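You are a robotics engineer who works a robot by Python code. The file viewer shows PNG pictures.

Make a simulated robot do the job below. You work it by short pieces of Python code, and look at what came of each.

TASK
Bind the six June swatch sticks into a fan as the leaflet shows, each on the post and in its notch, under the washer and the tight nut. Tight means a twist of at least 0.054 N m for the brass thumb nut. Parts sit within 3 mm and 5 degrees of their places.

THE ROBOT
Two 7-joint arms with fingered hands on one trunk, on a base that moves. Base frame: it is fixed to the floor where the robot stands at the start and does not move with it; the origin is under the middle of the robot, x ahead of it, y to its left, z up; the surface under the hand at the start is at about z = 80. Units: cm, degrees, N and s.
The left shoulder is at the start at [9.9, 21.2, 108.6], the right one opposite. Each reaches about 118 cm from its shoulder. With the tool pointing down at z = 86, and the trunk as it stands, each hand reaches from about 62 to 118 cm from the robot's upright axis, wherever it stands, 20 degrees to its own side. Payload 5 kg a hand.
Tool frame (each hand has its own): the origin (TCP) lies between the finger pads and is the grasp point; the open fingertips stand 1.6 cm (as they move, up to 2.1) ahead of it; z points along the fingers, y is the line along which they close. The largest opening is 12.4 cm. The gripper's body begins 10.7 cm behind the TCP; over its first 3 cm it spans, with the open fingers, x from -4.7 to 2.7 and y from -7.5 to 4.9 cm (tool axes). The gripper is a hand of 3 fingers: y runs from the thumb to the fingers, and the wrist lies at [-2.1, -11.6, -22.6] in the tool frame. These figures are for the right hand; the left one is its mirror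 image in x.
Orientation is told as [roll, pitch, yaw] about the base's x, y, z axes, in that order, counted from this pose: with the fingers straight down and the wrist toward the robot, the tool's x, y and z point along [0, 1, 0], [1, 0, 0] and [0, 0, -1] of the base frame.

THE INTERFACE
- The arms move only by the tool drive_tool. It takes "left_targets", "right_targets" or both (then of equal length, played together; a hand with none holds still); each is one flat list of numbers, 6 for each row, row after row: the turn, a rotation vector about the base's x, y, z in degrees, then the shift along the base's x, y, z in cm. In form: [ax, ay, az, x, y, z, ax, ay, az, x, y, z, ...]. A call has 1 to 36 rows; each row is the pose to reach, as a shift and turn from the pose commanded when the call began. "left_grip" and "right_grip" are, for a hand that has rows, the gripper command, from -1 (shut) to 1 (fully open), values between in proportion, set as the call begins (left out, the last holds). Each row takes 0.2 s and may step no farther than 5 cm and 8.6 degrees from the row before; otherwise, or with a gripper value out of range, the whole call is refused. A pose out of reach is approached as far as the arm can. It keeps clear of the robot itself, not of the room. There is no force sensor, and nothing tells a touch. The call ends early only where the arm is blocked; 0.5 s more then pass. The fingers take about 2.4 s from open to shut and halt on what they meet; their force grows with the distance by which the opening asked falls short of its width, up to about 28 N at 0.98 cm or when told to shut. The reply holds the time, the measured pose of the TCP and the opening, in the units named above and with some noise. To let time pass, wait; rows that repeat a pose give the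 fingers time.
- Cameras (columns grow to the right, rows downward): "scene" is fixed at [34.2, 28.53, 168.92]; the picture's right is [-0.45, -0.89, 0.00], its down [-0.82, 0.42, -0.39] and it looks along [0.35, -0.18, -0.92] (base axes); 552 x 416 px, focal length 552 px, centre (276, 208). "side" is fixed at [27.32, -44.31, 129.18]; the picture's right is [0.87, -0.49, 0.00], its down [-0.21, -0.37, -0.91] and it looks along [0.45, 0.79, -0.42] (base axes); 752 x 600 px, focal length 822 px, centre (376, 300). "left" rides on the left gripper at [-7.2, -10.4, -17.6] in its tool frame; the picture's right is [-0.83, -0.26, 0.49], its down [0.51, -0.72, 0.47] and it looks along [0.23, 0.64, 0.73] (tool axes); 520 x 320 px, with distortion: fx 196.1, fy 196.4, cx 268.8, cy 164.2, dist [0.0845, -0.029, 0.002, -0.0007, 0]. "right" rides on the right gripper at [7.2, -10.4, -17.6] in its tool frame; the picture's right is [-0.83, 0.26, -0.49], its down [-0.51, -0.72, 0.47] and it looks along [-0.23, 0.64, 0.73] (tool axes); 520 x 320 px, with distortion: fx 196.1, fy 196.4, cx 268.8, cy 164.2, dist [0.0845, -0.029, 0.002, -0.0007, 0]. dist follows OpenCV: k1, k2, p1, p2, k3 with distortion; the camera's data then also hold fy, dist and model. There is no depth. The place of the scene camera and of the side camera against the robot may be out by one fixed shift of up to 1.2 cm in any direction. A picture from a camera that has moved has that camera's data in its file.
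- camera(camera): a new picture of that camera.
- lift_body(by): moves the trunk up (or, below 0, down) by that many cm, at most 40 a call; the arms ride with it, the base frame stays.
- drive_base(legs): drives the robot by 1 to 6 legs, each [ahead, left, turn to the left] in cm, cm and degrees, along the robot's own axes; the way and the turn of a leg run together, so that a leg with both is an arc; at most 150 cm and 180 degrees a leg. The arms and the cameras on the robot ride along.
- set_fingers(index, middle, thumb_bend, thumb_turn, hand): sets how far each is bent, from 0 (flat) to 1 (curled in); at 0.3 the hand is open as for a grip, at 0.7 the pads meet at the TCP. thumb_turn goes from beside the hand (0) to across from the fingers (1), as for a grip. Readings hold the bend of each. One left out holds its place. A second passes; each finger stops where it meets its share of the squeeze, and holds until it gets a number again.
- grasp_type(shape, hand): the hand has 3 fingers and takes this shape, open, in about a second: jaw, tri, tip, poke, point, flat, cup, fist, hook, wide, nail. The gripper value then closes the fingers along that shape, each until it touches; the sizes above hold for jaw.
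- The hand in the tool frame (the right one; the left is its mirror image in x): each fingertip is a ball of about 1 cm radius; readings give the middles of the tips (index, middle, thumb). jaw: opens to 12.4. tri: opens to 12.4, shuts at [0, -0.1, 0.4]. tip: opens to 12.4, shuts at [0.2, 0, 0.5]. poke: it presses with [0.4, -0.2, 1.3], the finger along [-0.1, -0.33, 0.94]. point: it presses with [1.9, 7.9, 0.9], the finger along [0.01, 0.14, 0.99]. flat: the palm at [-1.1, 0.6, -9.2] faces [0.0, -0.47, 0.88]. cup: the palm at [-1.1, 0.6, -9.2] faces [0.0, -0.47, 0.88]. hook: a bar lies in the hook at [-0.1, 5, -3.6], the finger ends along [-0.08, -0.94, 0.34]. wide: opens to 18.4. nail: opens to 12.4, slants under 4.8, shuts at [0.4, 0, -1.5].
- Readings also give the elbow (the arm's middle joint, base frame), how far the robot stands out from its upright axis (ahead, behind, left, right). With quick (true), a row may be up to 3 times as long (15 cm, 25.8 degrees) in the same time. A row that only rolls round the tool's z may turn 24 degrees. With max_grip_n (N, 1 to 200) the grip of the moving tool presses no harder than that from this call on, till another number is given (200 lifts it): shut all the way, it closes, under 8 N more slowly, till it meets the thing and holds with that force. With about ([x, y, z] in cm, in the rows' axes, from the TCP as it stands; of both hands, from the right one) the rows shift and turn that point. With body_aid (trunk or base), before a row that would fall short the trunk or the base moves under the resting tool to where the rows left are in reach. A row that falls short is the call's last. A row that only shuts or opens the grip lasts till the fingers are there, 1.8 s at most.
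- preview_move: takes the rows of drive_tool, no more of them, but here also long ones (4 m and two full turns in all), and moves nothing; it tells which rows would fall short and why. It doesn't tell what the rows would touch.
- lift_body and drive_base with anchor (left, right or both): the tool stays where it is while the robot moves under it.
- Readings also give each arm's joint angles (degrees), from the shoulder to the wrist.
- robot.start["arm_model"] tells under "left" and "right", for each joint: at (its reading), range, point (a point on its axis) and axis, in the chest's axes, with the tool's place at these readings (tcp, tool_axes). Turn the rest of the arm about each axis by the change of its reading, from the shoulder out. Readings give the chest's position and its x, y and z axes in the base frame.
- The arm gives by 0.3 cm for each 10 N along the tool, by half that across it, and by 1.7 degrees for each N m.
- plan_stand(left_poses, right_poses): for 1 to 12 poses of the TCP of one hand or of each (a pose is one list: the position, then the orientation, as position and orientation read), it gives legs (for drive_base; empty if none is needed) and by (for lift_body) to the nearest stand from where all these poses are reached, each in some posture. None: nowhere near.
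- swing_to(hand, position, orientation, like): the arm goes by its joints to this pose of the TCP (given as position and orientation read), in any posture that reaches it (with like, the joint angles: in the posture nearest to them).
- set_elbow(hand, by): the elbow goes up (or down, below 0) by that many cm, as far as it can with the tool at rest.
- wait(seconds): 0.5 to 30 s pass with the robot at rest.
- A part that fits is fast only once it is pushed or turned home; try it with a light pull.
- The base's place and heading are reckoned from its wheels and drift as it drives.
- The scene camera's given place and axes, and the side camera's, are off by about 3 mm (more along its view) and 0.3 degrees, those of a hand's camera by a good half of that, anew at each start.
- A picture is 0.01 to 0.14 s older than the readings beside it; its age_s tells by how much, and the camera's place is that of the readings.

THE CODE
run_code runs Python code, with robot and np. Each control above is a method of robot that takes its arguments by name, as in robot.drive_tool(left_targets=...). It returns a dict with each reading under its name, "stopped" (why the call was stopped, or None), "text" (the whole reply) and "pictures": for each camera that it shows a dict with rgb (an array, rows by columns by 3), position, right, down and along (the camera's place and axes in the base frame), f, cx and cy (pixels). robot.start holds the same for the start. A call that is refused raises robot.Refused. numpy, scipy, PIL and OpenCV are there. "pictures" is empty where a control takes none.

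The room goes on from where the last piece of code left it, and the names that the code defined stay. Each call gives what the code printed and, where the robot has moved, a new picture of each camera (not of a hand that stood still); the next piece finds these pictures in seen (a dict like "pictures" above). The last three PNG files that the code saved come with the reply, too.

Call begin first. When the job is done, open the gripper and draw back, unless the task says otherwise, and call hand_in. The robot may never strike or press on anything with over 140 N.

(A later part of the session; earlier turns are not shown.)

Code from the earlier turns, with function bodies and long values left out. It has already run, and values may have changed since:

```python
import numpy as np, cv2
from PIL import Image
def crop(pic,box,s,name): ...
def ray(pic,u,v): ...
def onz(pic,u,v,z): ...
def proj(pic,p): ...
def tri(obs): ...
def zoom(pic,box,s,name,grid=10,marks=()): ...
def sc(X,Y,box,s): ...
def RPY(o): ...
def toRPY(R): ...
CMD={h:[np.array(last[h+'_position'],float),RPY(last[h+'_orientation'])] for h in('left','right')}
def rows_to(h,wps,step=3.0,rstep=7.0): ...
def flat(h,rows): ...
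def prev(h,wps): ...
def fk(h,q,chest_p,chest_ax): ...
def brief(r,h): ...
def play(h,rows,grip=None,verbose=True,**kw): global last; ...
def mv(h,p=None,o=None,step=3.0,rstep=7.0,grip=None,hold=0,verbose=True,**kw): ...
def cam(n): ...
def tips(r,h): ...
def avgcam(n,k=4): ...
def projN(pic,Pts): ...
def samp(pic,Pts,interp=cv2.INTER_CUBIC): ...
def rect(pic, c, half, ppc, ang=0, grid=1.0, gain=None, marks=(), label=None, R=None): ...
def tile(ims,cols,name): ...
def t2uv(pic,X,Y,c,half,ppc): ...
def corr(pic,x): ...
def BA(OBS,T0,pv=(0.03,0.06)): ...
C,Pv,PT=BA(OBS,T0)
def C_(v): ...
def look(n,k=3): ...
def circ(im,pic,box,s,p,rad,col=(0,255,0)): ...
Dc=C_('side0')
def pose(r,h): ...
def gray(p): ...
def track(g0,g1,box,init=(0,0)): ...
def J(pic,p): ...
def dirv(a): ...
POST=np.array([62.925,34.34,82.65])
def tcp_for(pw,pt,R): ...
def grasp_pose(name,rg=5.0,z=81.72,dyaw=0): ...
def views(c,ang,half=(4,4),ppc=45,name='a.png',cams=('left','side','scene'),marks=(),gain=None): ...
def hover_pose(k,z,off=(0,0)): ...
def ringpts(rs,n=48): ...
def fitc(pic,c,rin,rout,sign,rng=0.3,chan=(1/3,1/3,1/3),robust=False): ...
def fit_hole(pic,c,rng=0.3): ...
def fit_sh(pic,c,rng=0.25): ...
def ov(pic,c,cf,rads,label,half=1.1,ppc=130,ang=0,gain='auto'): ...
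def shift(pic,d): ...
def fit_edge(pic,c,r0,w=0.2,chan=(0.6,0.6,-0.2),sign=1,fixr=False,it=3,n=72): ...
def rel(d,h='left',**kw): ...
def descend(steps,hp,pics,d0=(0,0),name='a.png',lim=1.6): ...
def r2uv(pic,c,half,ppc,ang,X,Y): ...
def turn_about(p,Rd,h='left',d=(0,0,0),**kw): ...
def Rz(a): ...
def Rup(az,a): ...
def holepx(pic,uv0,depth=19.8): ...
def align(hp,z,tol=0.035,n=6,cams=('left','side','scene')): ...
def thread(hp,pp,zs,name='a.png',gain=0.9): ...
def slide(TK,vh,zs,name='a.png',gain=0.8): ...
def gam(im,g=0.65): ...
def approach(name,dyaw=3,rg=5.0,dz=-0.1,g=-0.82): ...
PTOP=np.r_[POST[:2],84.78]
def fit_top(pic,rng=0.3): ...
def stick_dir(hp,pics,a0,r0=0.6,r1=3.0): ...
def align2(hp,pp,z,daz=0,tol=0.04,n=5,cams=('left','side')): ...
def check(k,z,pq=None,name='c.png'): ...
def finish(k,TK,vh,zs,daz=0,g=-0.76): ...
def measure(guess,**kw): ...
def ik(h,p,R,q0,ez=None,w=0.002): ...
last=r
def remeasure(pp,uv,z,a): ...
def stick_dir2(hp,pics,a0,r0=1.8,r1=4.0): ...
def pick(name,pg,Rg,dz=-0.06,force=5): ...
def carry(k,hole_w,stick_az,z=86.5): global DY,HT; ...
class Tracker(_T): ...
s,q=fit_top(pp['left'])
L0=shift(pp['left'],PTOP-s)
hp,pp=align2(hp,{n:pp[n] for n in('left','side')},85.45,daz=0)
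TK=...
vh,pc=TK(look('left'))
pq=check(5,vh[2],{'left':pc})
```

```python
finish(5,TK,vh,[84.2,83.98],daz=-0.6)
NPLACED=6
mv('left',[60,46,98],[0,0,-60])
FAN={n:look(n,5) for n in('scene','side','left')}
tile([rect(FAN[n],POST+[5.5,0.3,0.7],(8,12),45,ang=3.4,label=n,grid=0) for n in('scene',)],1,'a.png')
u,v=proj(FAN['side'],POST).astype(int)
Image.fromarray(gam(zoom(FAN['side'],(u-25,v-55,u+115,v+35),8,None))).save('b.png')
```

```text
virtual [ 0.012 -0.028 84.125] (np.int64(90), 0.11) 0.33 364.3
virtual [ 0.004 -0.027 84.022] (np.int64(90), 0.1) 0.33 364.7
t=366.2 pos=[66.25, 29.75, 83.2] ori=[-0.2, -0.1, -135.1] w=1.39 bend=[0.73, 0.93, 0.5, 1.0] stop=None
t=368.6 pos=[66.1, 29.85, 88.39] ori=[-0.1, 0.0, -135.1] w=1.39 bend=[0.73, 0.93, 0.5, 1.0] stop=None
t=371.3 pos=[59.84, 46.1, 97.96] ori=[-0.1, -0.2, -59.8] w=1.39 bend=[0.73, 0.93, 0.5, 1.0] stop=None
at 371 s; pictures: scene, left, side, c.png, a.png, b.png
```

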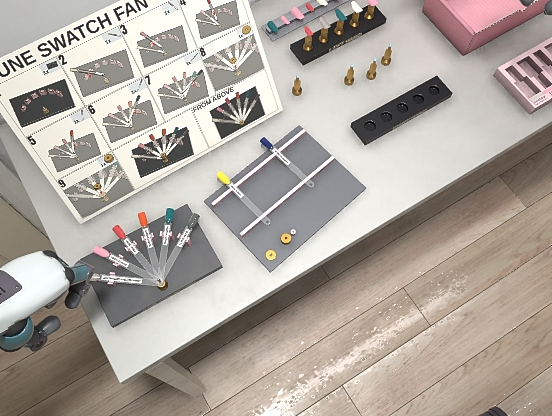

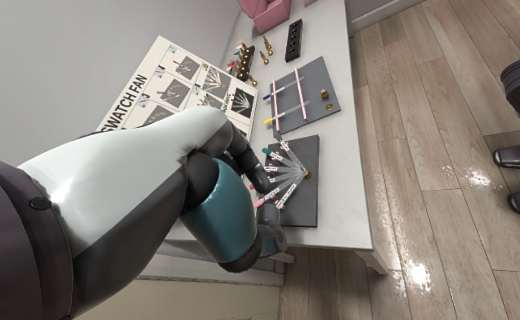

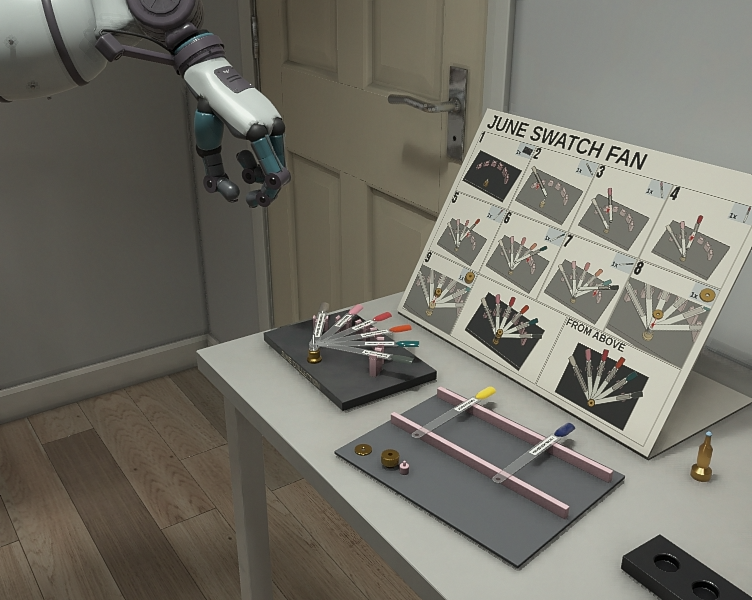

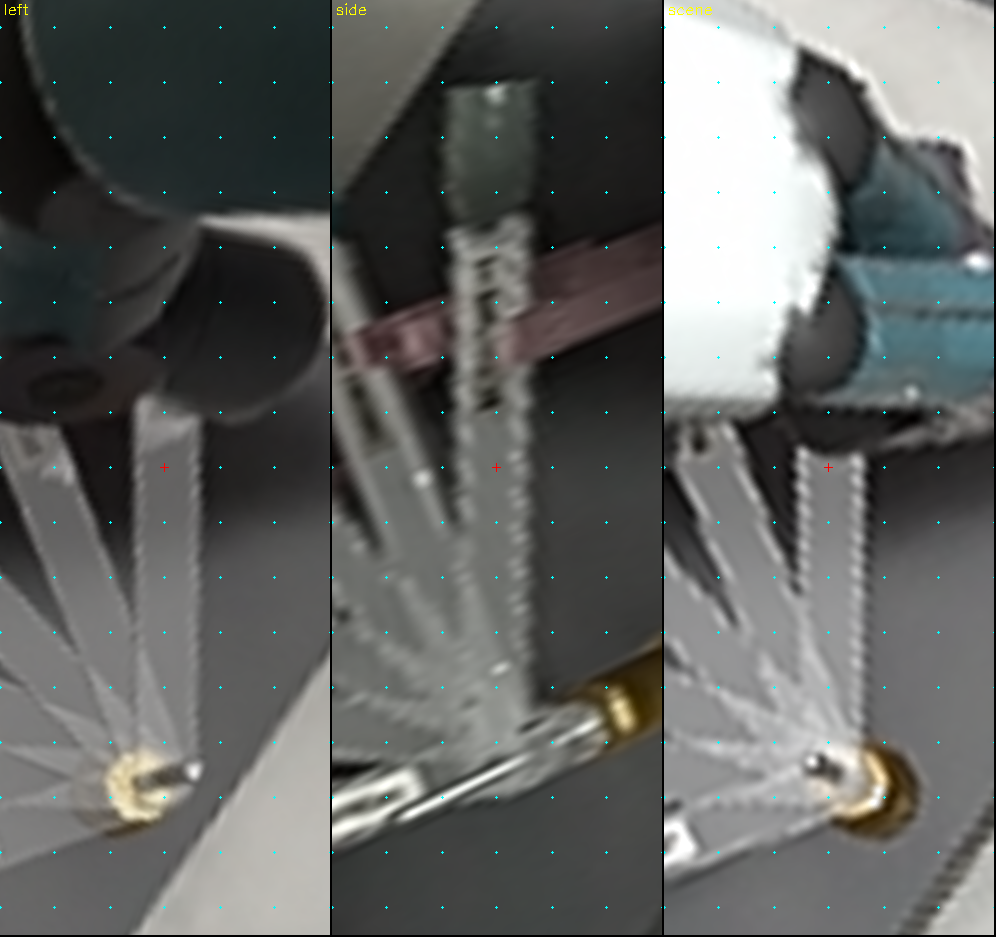

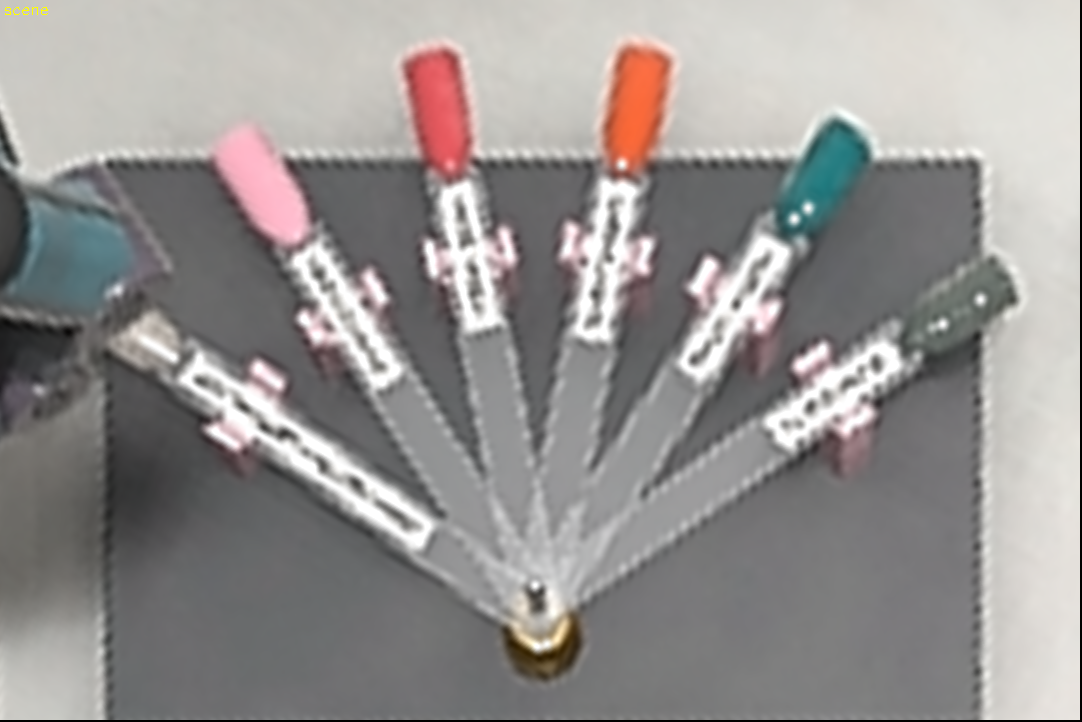

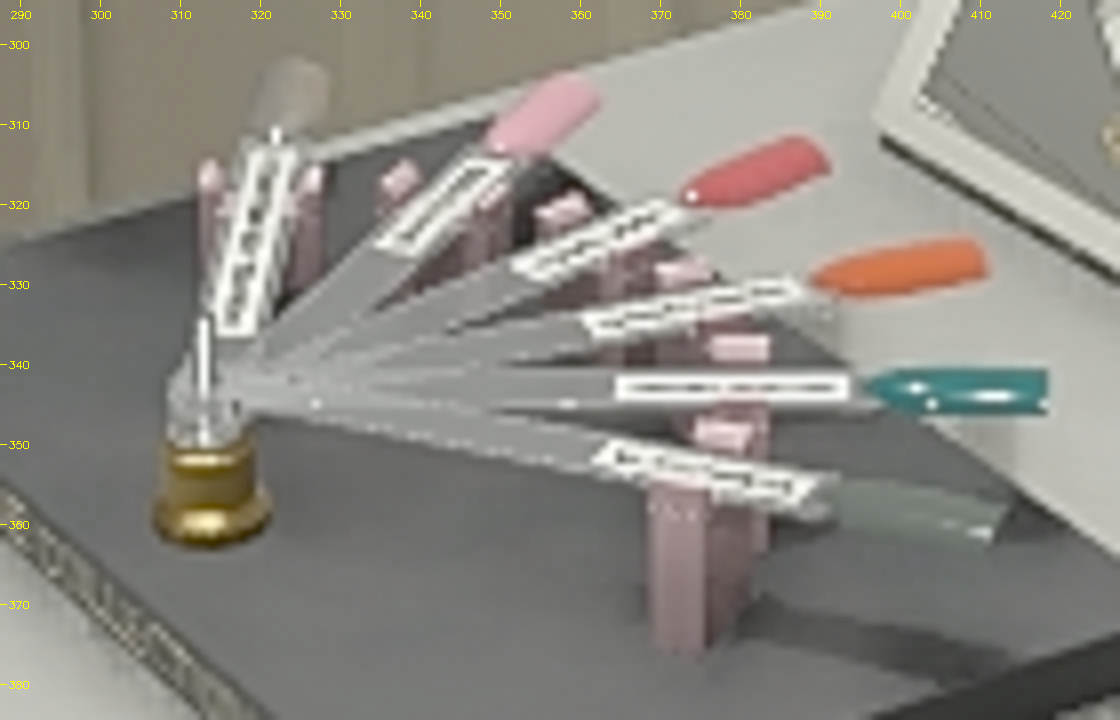

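```python
WP=np.array([-0.43,0.0,-0.44])
Rw=RPY([0,0,-118]); pw=np.r_[PT['washer'][:2],80.52]; pgw=tcp_for(pw,WP,Rw); print(pgw)
mv('left',[60,28,94],[0,0,-90],grip=-0.66,verbose=False)
mv('left',pgw+[0,0,6],Rw,verbose=False)
mv('left',pgw+[0,0,2.5],Rw,step=1.5,verbose=False)
r=mv('left',pgw+[0,0,0.8],Rw,step=0.6,hold=1); print(r['left_fingertips'],r['left_joint angles'],r['left_elbow'])
pp=views(PT['washer'],-28,half=(4,4),ppc=46,marks=tips(r,'left'))
```

```text
[60.114 15.998 80.08 ]
t=377.0 pos=[60.11, 16.03, 80.78] ori=[-0.2, 0.2, -118.0] w=1.82 bend=[0.72, 0.93, 0.5, 1.0] stop=None
[[-0.52, 1.98, -1.37], [1.32, -0.39, -5.71], [-0.27, -2.11, -1.58]] [-48.9, 125.1, 73.4, 110.3, 125.5, -64.4, -75.2] [39.54, 58.28, 112.71]
at 377 s; pictures: scene, left, side, a.png
```

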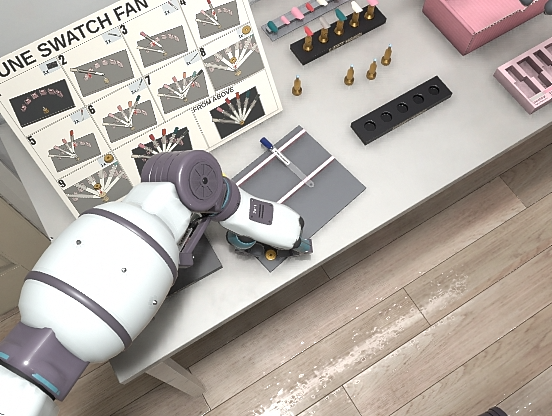

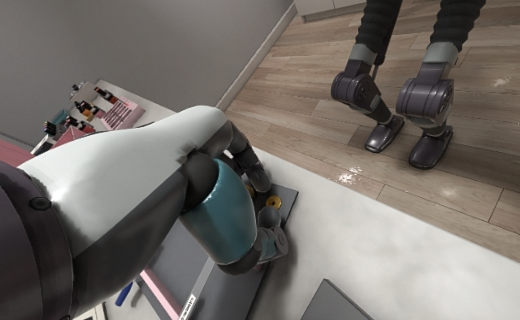

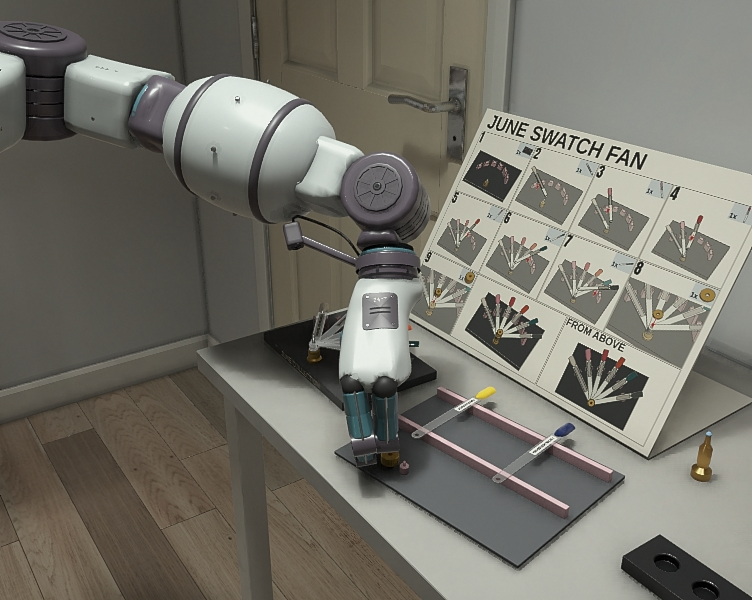

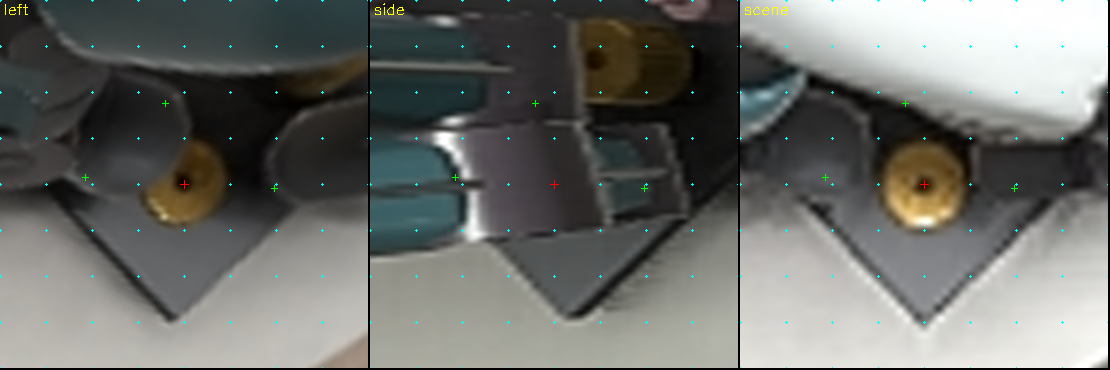

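```python
r=mv('left',grip=-0.61,hold=1); print(r['left_fingertips'])
for dz in(0.3,0.05,-0.1,-0.2):
    r=mv('left',pgw+[0,0,dz],Rw,step=0.25,verbose=False); print(round(pgw[2]+dz,2),r['left_position'],r['left_width'])
    if r['left_position'][2]-(pgw[2]+dz)>0.15 and dz<0: break
p1={n:look(n,2) for n in('left','scene')}
r=mv('left',grip=-1,hold=4,max_grip_n=5); print(r['left_fingertips'])
p2={n:look(n,2) for n in('left','scene')}
r=mv('left',pgw+[0,0,0.8],Rw,step=0.4); print(r['left_fingertips'])
p3={n:look(n,2) for n in('left','scene')}
tile([rect(p[n],PT['washer']+[0,0,dz],2.5,70,ang=-28,label=n) for n in('left','scene') for p,dz in((p1,0),(p2,0),(p3,0.8))],3,'a.png')
```

```text
t=377.7 pos=[60.12, 16.03, 80.8] ori=[-0.2, 0.2, -118.0] w=2.41 bend=[0.72, 0.93, 0.5, 1.0] stop=None
[[-0.47, 2.19, -1.53], [1.32, -0.39, -5.71], [-0.27, -2.28, -1.62]]
80.38 [60.13, 15.97, 80.48] 2.41
80.13 [60.02, 15.91, 80.08] 2.41
79.98 [60.01, 15.9, 80.03] 2.46
79.88 [60.0, 15.86, 80.04] 2.48
t=382.0 pos=[60.03, 15.83, 80.03] ori=[-0.2, 0.2, -118.0] w=0.92 bend=[0.74, 0.99, 0.5, 1.0] stop=None
[[-0.6, 1.26, -1.48], [1.34, -0.46, -6.76], [-0.36, -1.84, -1.57]]
t=383.1 pos=[60.05, 15.79, 80.98] ori=[-0.2, 0.3, -118.0] w=0.87 bend=[0.74, 0.98, 0.5, 1.0] stop=None
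[[-0.54, 1.26, -1.35], [1.24, -0.29, -6.53], [-0.36, -1.84, -1.57]]
at 383 s; pictures: scene, left, side, a.png
```

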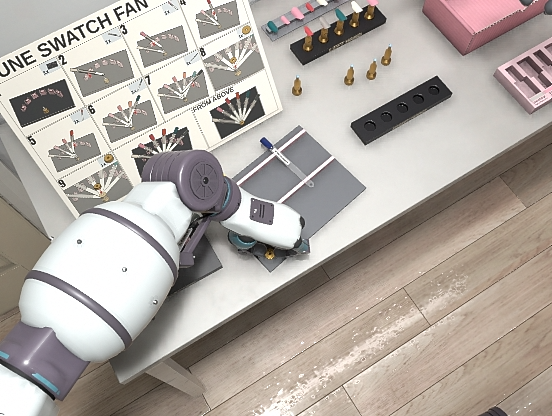

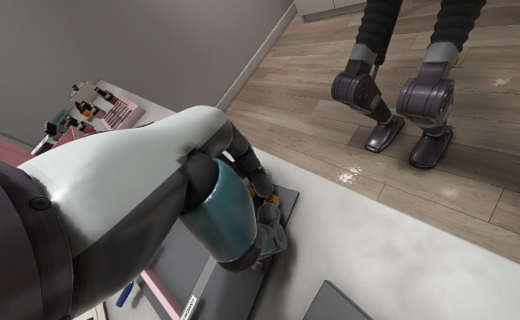

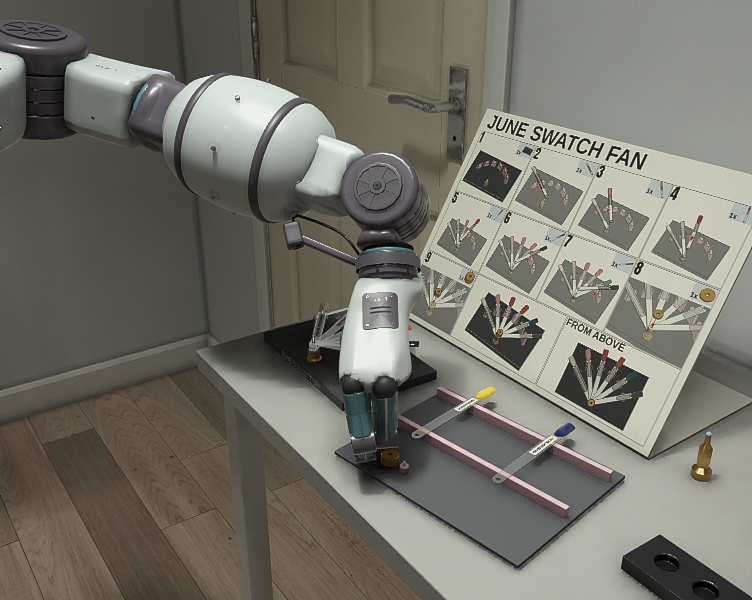

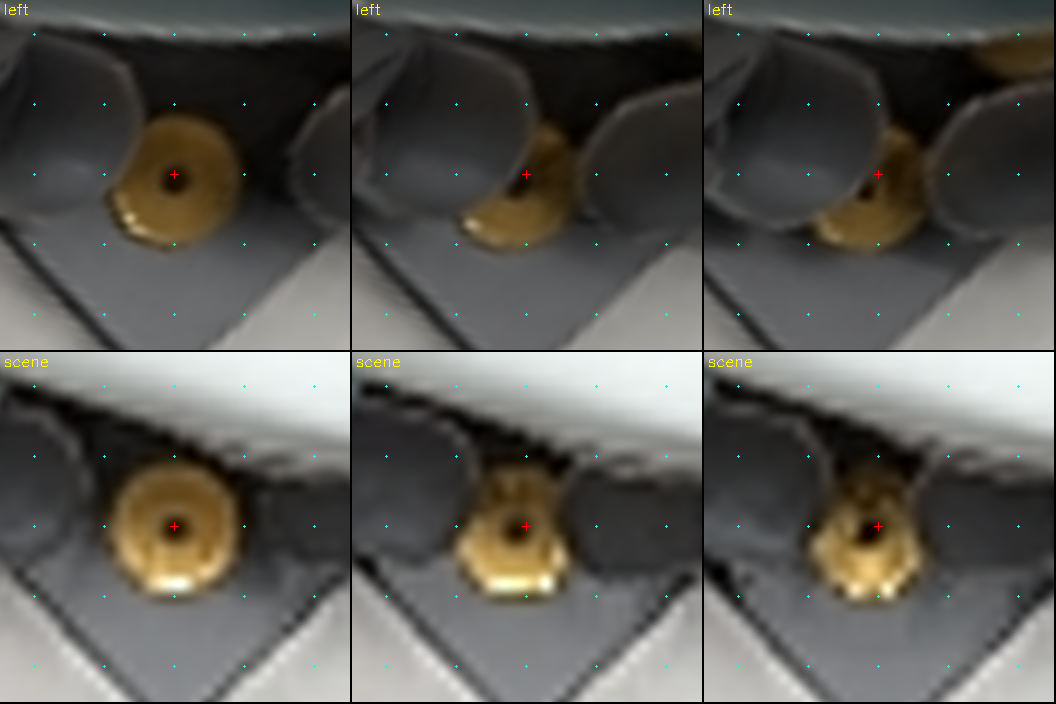

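```python
hw=PT['washer']+0.17*dirv(62)-0.06*dirv(-28); hw[2]=81.6
p0,Ra=CMD['left']; HT=Ra.T@(hw-p0); print(HT)
Rh=RPY([0,0,-40]); ph=tcp_for(np.r_[POST[:2],86.2],HT,Rh)
mv('left',np.r_[p0[:2],83],step=0.8,verbose=False)
mv('left',np.r_[p0[:2],87.5],step=1.5,verbose=False)
mv('left',np.r_[ph[:2],87.5],Rh,step=2.0,rstep=5,verbose=False)
r=mv('left',ph,Rh,step=0.8); print(r['left_joint angles'],r['left_fingertips'])
pp=views(np.r_[POST[:2],86.2],50,half=2.2,ppc=85)
u,v=proj(pp['side'],PTOP).astype(int)
Image.fromarray(gam(zoom(look('side',5),(u-30,v-35,u+30,v+20),16,None))).save('b.png')
```

```text
[-0.49 -0.17 -0.72]
t=389.9 pos=[63.42, 34.59, 85.47] ori=[0.1, 0.3, -39.9] w=0.87 bend=[0.74, 0.98, 0.5, 1.0] stop=None
[-36.0, 98.1, 66.0, 121.1, 90.4, -47.4, -1.6] [[-0.54, 1.26, -1.35], [1.24, -0.29, -6.53], [-0.36, -1.84, -1.57]]
at 390 s; pictures: scene, left, side, a.png, b.png
```

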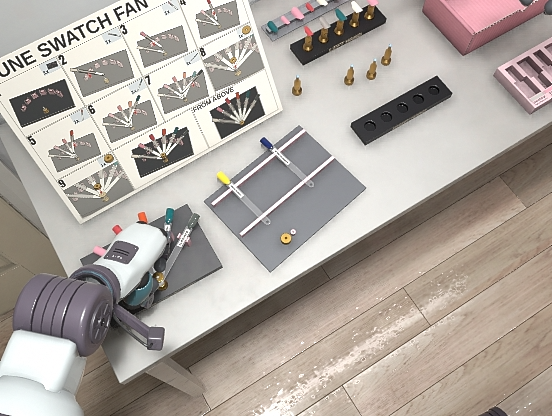

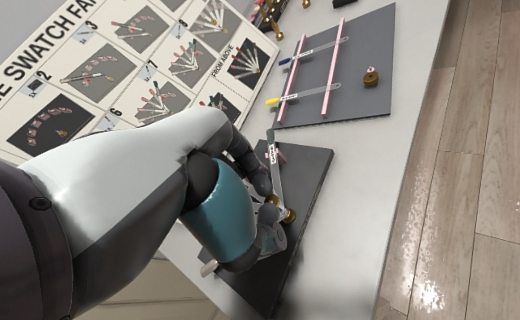

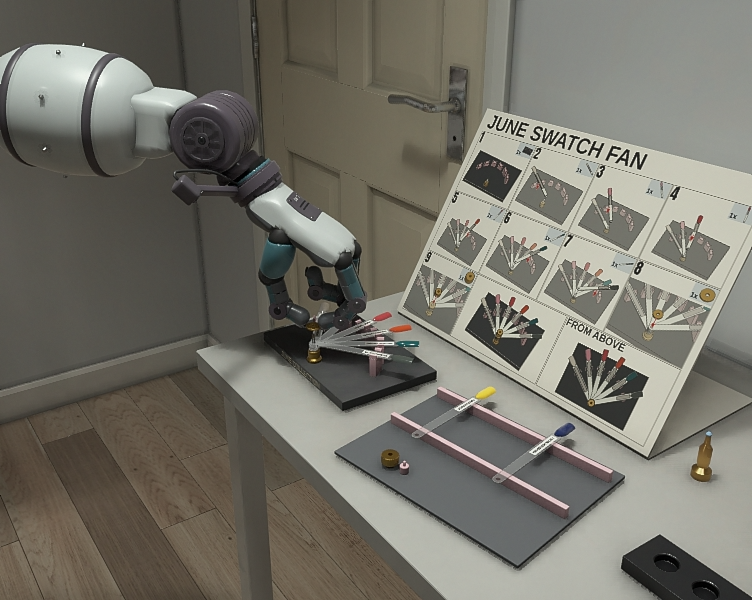

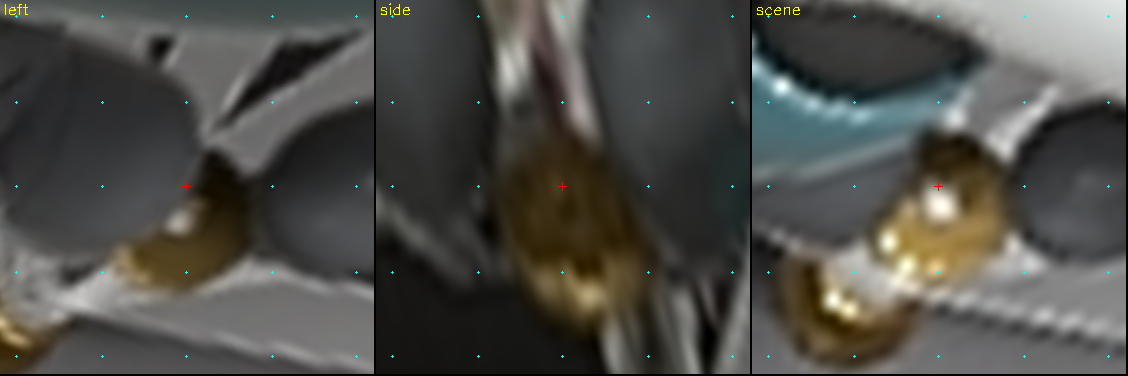

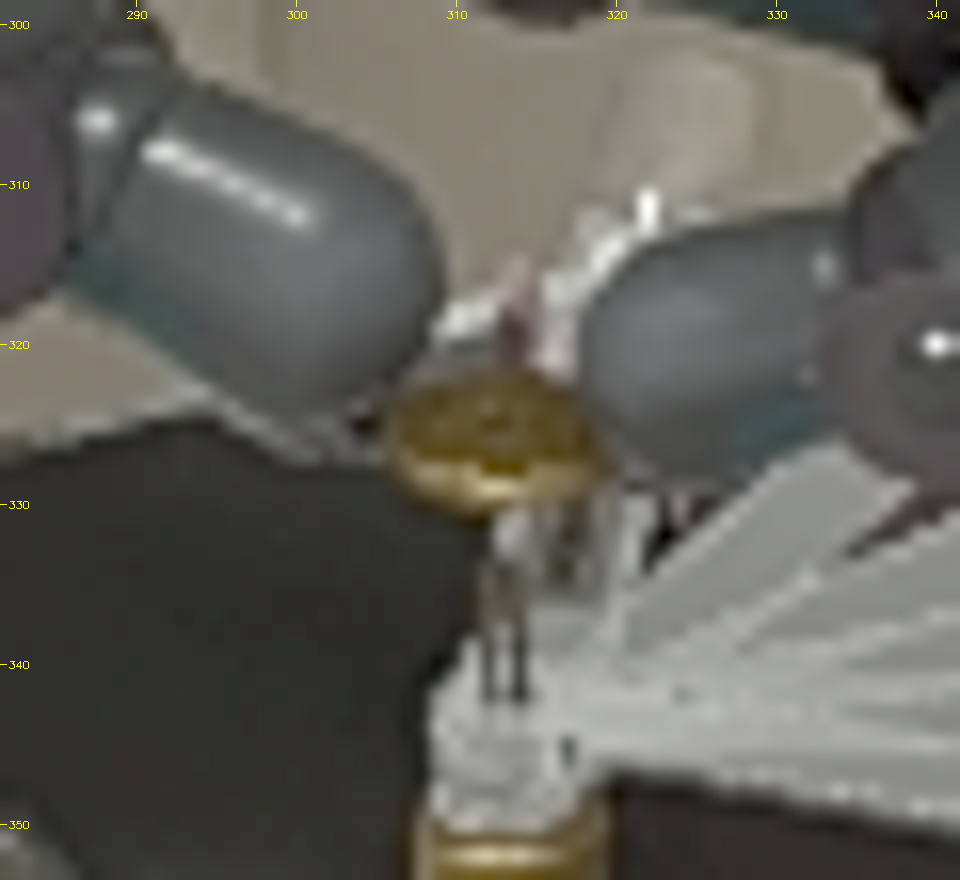

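```python
def yel(pic):
    s=pic['rgbf']; return ((s[...,0]-s[...,2])/(s.sum(2)/3+25)).astype(np.float32)
def sil(pic,c,nv,rad,th,box,ss=8):
    nv=nv/np.linalg.norm(nv); e1=np.cross(nv,[0,1,0.]); e1/=np.linalg.norm(e1); e2=np.cross(nv,e1)
    t=np.arange(48)*2*np.pi/48; ring=np.outer(np.cos(t),e1)*rad+np.outer(np.sin(t),e2)*rad
    uv=projN(pic,np.vstack([c+ring+nv*th/2,c+ring-nv*th/2]))
    return cv2.convexHull(uv.astype(np.float32))[:,0]
def showsil(pics,c,nv,rad,th,name,half=14,s=13):
    ims=[]
    for n,pic in pics.items():
        u,v=proj(pic,c).astype(int); box=(u-half,v-half,u+half,v+half)
        im=gam(zoom(pic,box,s,None,grid=5)); H=sil(pic,c,nv,rad,th,box)
        for a in H: cv2.circle(im,(int(round((a[0]-box[0]+0.5)*s)),int(round((a[1]-box[1]+0.5)*s))),1,(0,255,0),-1)
        a=proj(pic,c); cv2.drawMarker(im,(int(round((a[0]-box[0]+0.5)*s)),int(round((a[1]-box[1]+0.5)*s))),(255,0,0),cv2.MARKER_CROSS,9,1)
        ims.append(im)
    tile(ims,3,name)
pp={n:look(n,5) for n in('left','side','scene')}
hs,q=fitc(pp['scene'],np.r_[POST[:2],86.2]-0.2*dirv(50),[0,0.06,0.12],[0.3,0.38],1,0.2,chan=(0,0,1))
wc,e=tri([(pp['scene'],*proj(pp['scene'],hs)),(pp['side'],312.56,326.06)]); print(wc-np.r_[POST[:2],0],e,u-30,v-35)
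showsil(pp,wc,np.array([0,0,1.]),0.92,0.18,'a.png')
nv=Rup(65,6)@Rup(155,4)@np.array([0,0,1.]); showsil(pp,wc,nv,0.92,0.18,'b.png')
```

```text
[-0.065 -0.155 86.014] [array([0. , 0.1]), array([ 0.1, -0. ])] 282 299
at 390 s; pictures: a.png, b.png
```

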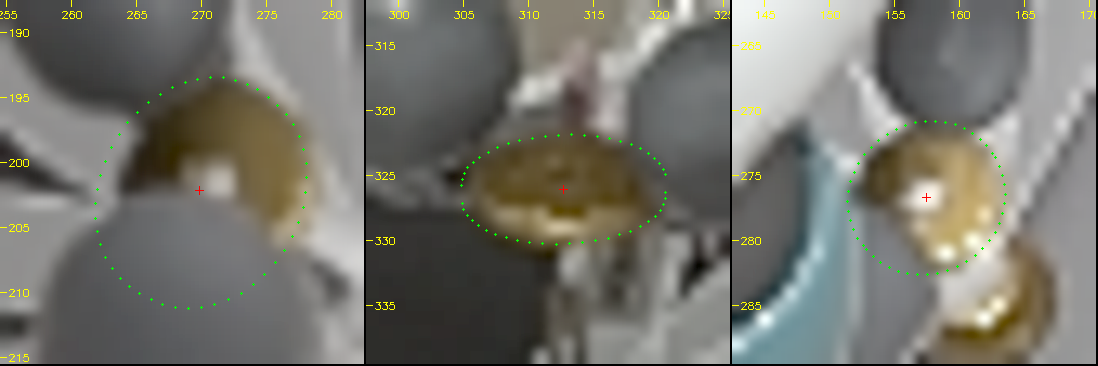

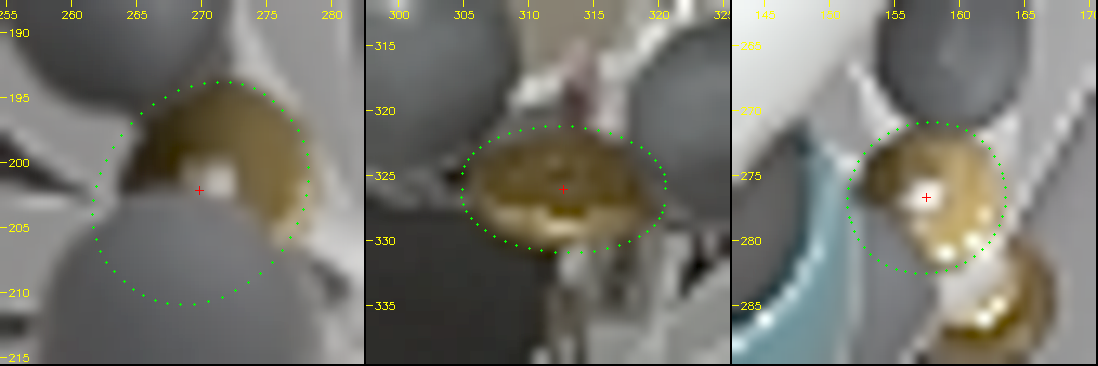

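```python
def servo(TK,vh,z,tol=0.035,n=5,gain=0.85):
    for i in range(n):
        e=np.r_[POST[:2],z]-vh
        if i>0 and np.linalg.norm(e[:2])<tol and abs(e[2])<0.12: break
        if abs(e[2])<0.08: e[2]=0
        rel(e*np.array([gain,gain,1]),step=0.4,verbose=False); vh,pc=TK(look('left',2)); print('virtual',vh-np.r_[POST[:2],0],TK.q,last['left_width'])
    return vh,pc
TK=Tracker(pp['left'],wc)
vh,pc=servo(TK,wc,85.4)
pp={'left':pc,'side':look('side',5),'scene':look('scene',5)}
nv=Rup(65,2)@Rup(155,4)@np.array([0,0,1.]); showsil(pp,vh,nv,0.9,0.18,'a.png')
```

```text
virtual [-0.015 -0.02  85.507] (np.int64(100), 0.07) 0.87
at 391 s; pictures: scene, left, side, a.png
```

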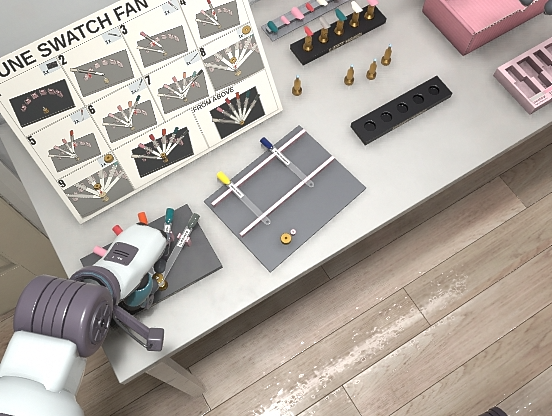

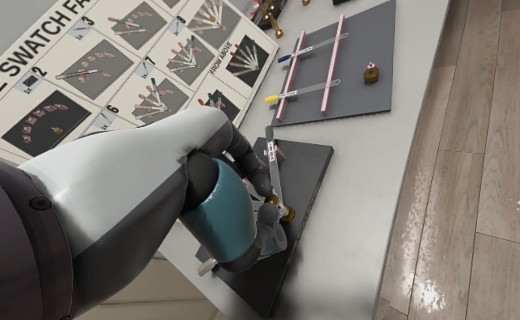

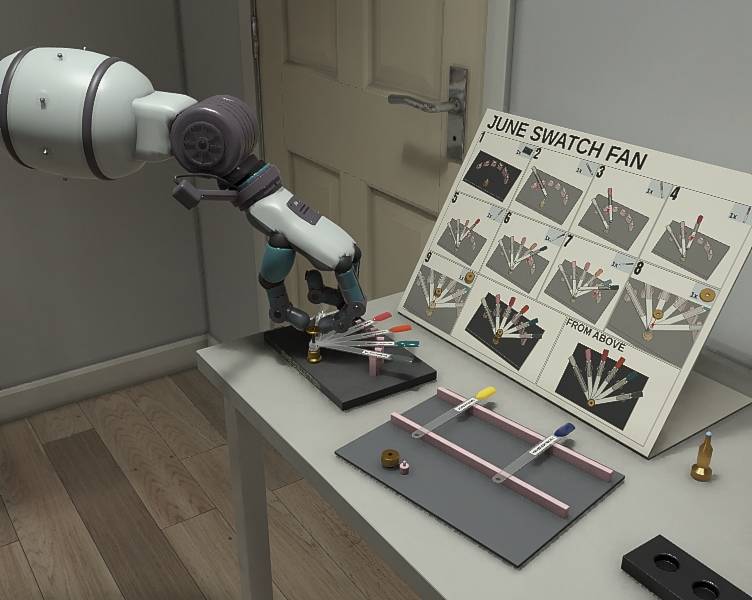

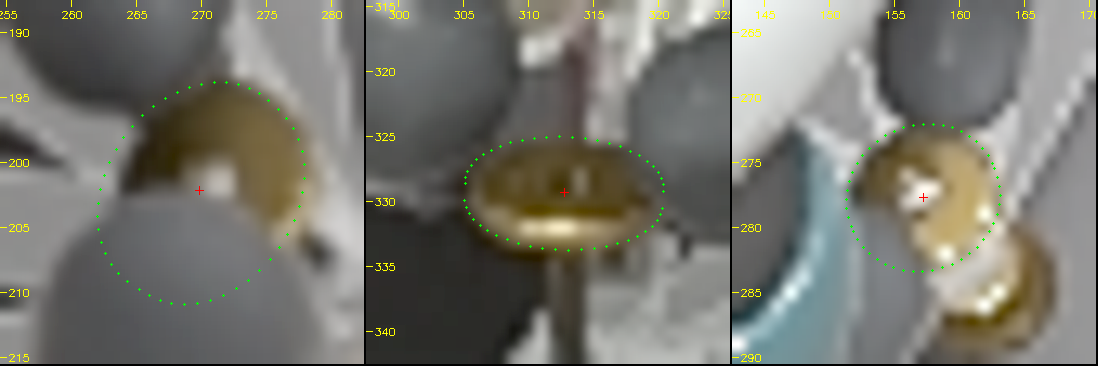

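```python
Wside=pp['side']; Wscene=pp['scene']; vh0=vh.copy()
rel(1.7*dirv(50)+[0,0,0.1],step=0.6)
Lx=look('left',4); vh,pc=TK(Lx); print(vh-np.r_[POST[:2],0],TK.q)
s,q=fit_top(pc); print('top seen at',s-PTOP,q)
pq={'left':shift(pc,PTOP-s),'side':look('side',6),'scene':look('scene',6)}
ims=[ov(pc,PTOP,s,[0.16],'top')]
for n in pq:
    ce,rad,qq=fit_edge(pq[n],vh,0.9,w=0.25,chan=(1,0,-1)); print(n,ce-vh,rad,qq); ims.append(ov(pq[n],vh,ce,[0.225,rad],n,half=1.3,ppc=110))
tile(ims,4,'b.png')
showsil(pq,vh,nv,0.9,0.18,'a.png')
```

```text
t=391.6 pos=[64.42, 36.01, 85.1] ori=[0.0, 0.3, -39.9] w=0.87 bend=[0.74, 0.98, 0.5, 1.0] stop=None
[ 0.999  1.22  85.572] (np.int64(100), 0.13)
top seen at [-0.246  0.258  0.   ] 36.26859312719768
left [ 0.078 -0.29   0.   ] 0.9053312381399602 0.36111111111111116
side [0.012 0.006 0.   ] 0.8758556444059273 0.3055555555555556
scene [0.101 0.004 0.   ] 0.8280562884851201 0.5972222222222222
at 392 s; pictures: scene, left, side, b.png, a.png
```

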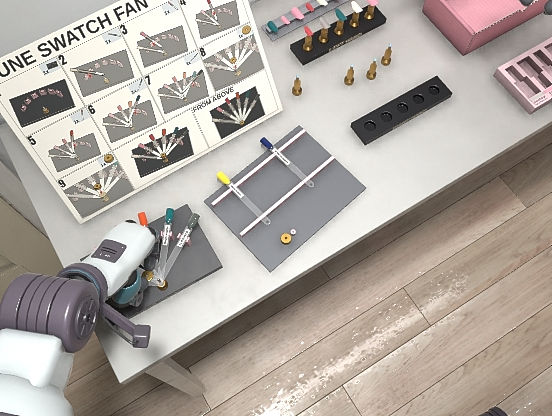

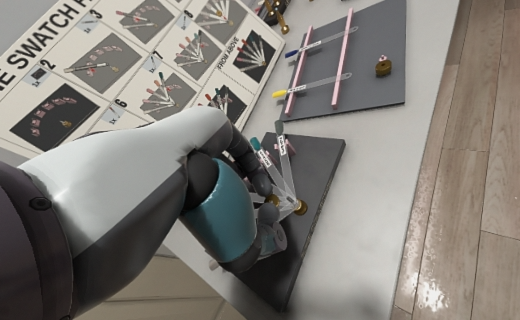

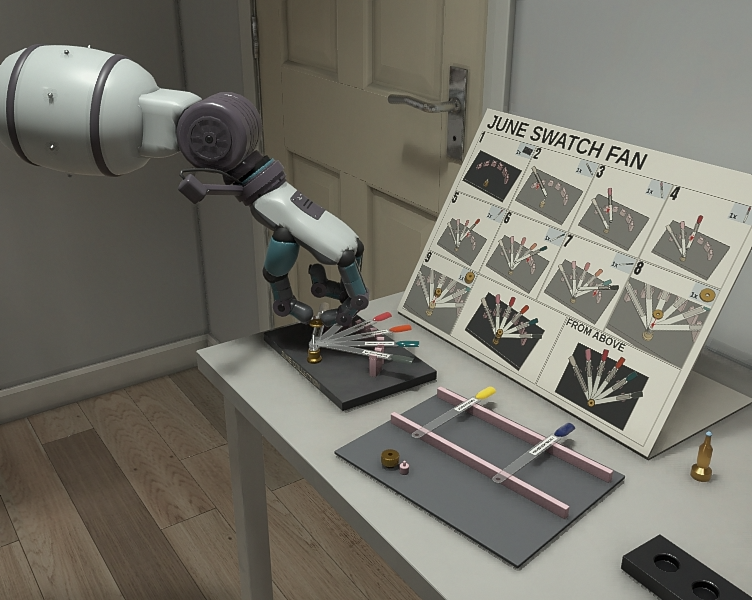

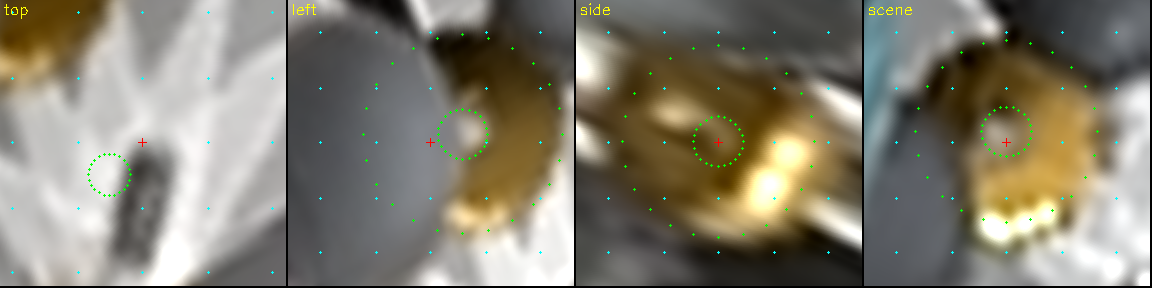

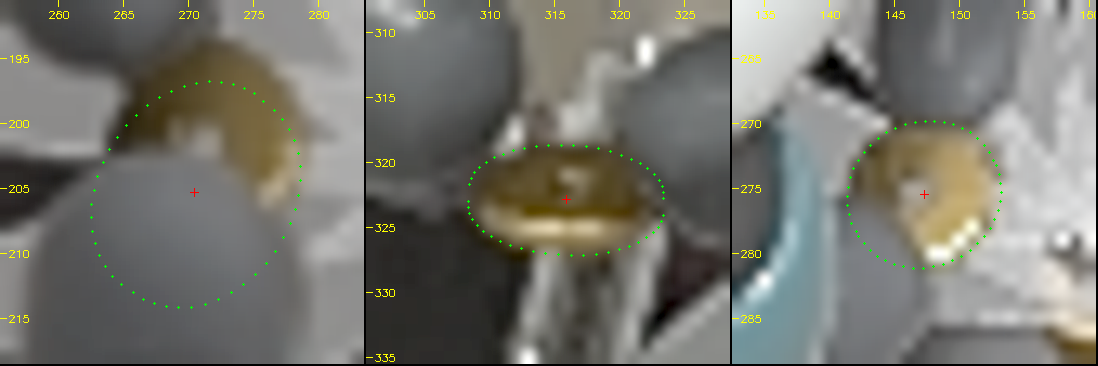

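```python
M=np.array([TK.p0['right'],TK.p0['down'],TK.p0['along']]); TK.v=TK.v+M@np.array([0,0.035,0]); vh=vh+[0,0.035,0]
vh,pc=servo(TK,vh,85.35)
def lower(TK,vh,zs,name='a.png',gain=0.8,rad=0.9,th=0.18,nv=np.array([0,0,1.]),half=13,s=7):
    us,vs=proj(Dc,np.r_[POST[:2],85]).astype(int); a=[];b=[]
    for z in zs:
        e=np.r_[POST[:2],z]-vh; e[:2]=np.clip(e[:2]*gain,-0.15,0.15)
        r=rel(e,step=0.2,verbose=False); L1=look('left',2); S1=look('side',3); vh,pc=TK(L1)
        a.append(gam(zoom(L1,(270-half,202-half,270+half,202+half),s,None,grid=0)))
        box=(us-half,vs-half,us+half,vs+half); im=gam(zoom(S1,box,s,None,grid=0))
        for q in sil(S1,vh,nv,rad,th,box)[::2]: cv2.circle(im,(int(round((q[0]-box[0]+0.5)*s)),int(round((q[1]-box[1]+0.5)*s))),1,(0,255,0),-1)
        b.append(im); print('virtual',vh-np.r_[POST[:2],0],TK.q,r['left_width'],r['t'])
    tile(a+b,len(a),name); return vh
vh=lower(TK,vh,[85.15,84.95,84.8,84.7,84.6],nv=nv)
```

```text
virtual [ 0.274  0.246 85.298] (np.int64(100), 0.08) 0.87
virtual [ 0.07   0.09  85.345] (np.int64(100), 0.06) 0.87
virtual [-0.05  -0.001 85.372] (np.int64(100), 0.07) 0.87
virtual [-0.041  0.009 85.373] (np.int64(100), 0.06) 0.87
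virtual [-0.004 -0.024 85.35 ] (np.int64(100), 0.06) 0.87
virtual [-0.015 -0.021 85.133] (np.int64(100), 0.06) 0.87 395.5
virtual [ 0.032  0.055 85.046] (np.int64(100), 0.08) 0.87 396.0
virtual [-0.009  0.024 84.726] (np.int64(100), 0.1) 0.86 396.7
virtual [-0.01   0.025 84.722] (np.int64(100), 0.11) 0.86 397.0
virtual [ 0.007 -0.079 84.618] (np.int64(100), 0.11) 0.86 397.7
at 398 s; pictures: scene, left, side, a.png
```

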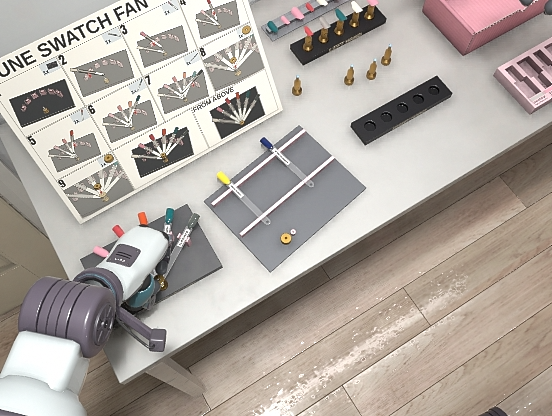

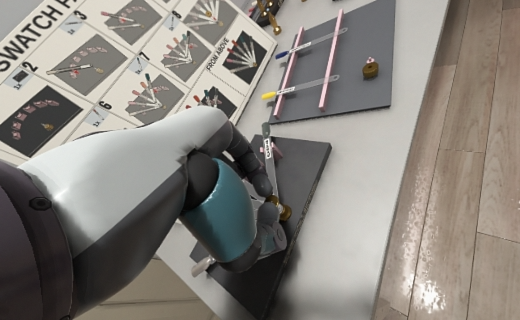

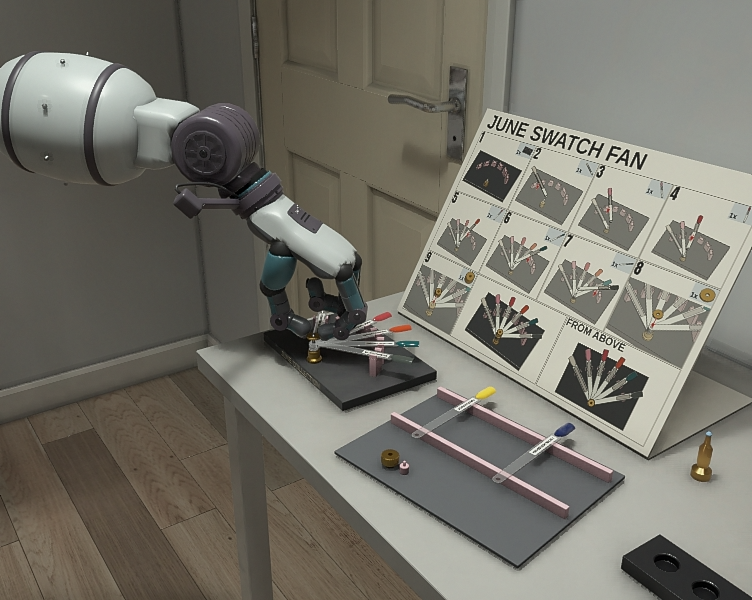

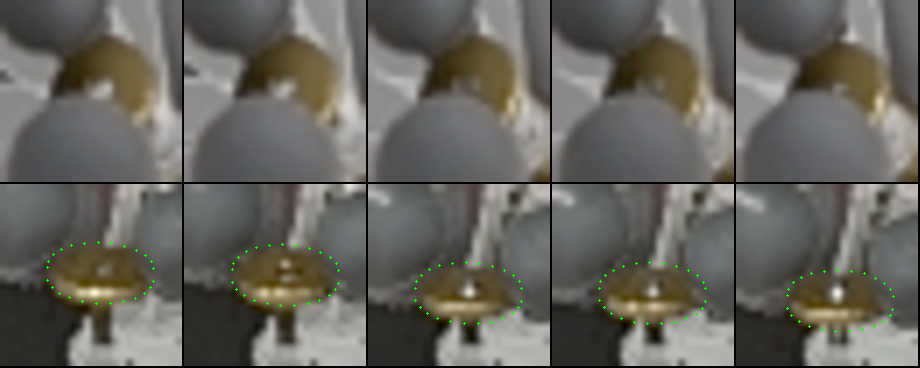

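```python
vh=lower(TK,vh,[84.4,84.2],nv=nv)
r=mv('left',grip=-0.6,hold=2)
rel([0,0,1.2],step=0.3,verbose=False); rel([0,0,4],step=1.0)
mv('left',[60,44,96],[0,0,-55])
pp={n:look(n,5) for n in('side','scene')}
u,v=proj(pp['side'],POST).astype(int)
Image.fromarray(gam(zoom(pp['side'],(u-25,v-55,u+115,v+35),8,None))).save('b.png')
u,v=proj(pp['side'],PT['nut']).astype(int); a=gam(zoom(pp['side'],(u-20,v-12,u+25,v+26),14,None,grid=5))
u,v=proj(pp['side'],POST).astype(int); b=gam(zoom(pp['side'],(u-18,v-24,u+18,v+14),14,None,grid=5))
tile([a,b],2,'c.png')
```

```text
virtual [ 0.045 -0.014 84.507] (np.int64(100), 0.12) 0.86 398.3
virtual [ 0.022  0.019 84.14 ] (np.int64(100), 0.14) 0.78 399.2
t=400.8 pos=[63.38, 34.65, 83.56] ori=[0.1, 0.3, -39.9] w=2.51 bend=[0.72, 0.93, 0.5, 1.0] stop=None
t=403.2 pos=[63.21, 34.57, 88.76] ori=[0.2, 0.2, -39.9] w=2.51 bend=[0.72, 0.93, 0.5, 1.0] stop=None
t=404.7 pos=[60.03, 43.94, 96.13] ori=[0.0, 0.1, -55.0] w=2.5 bend=[0.72, 0.93, 0.5, 1.0] stop=None
at 405 s; pictures: scene, left, side, a.png, b.png, c.png
```

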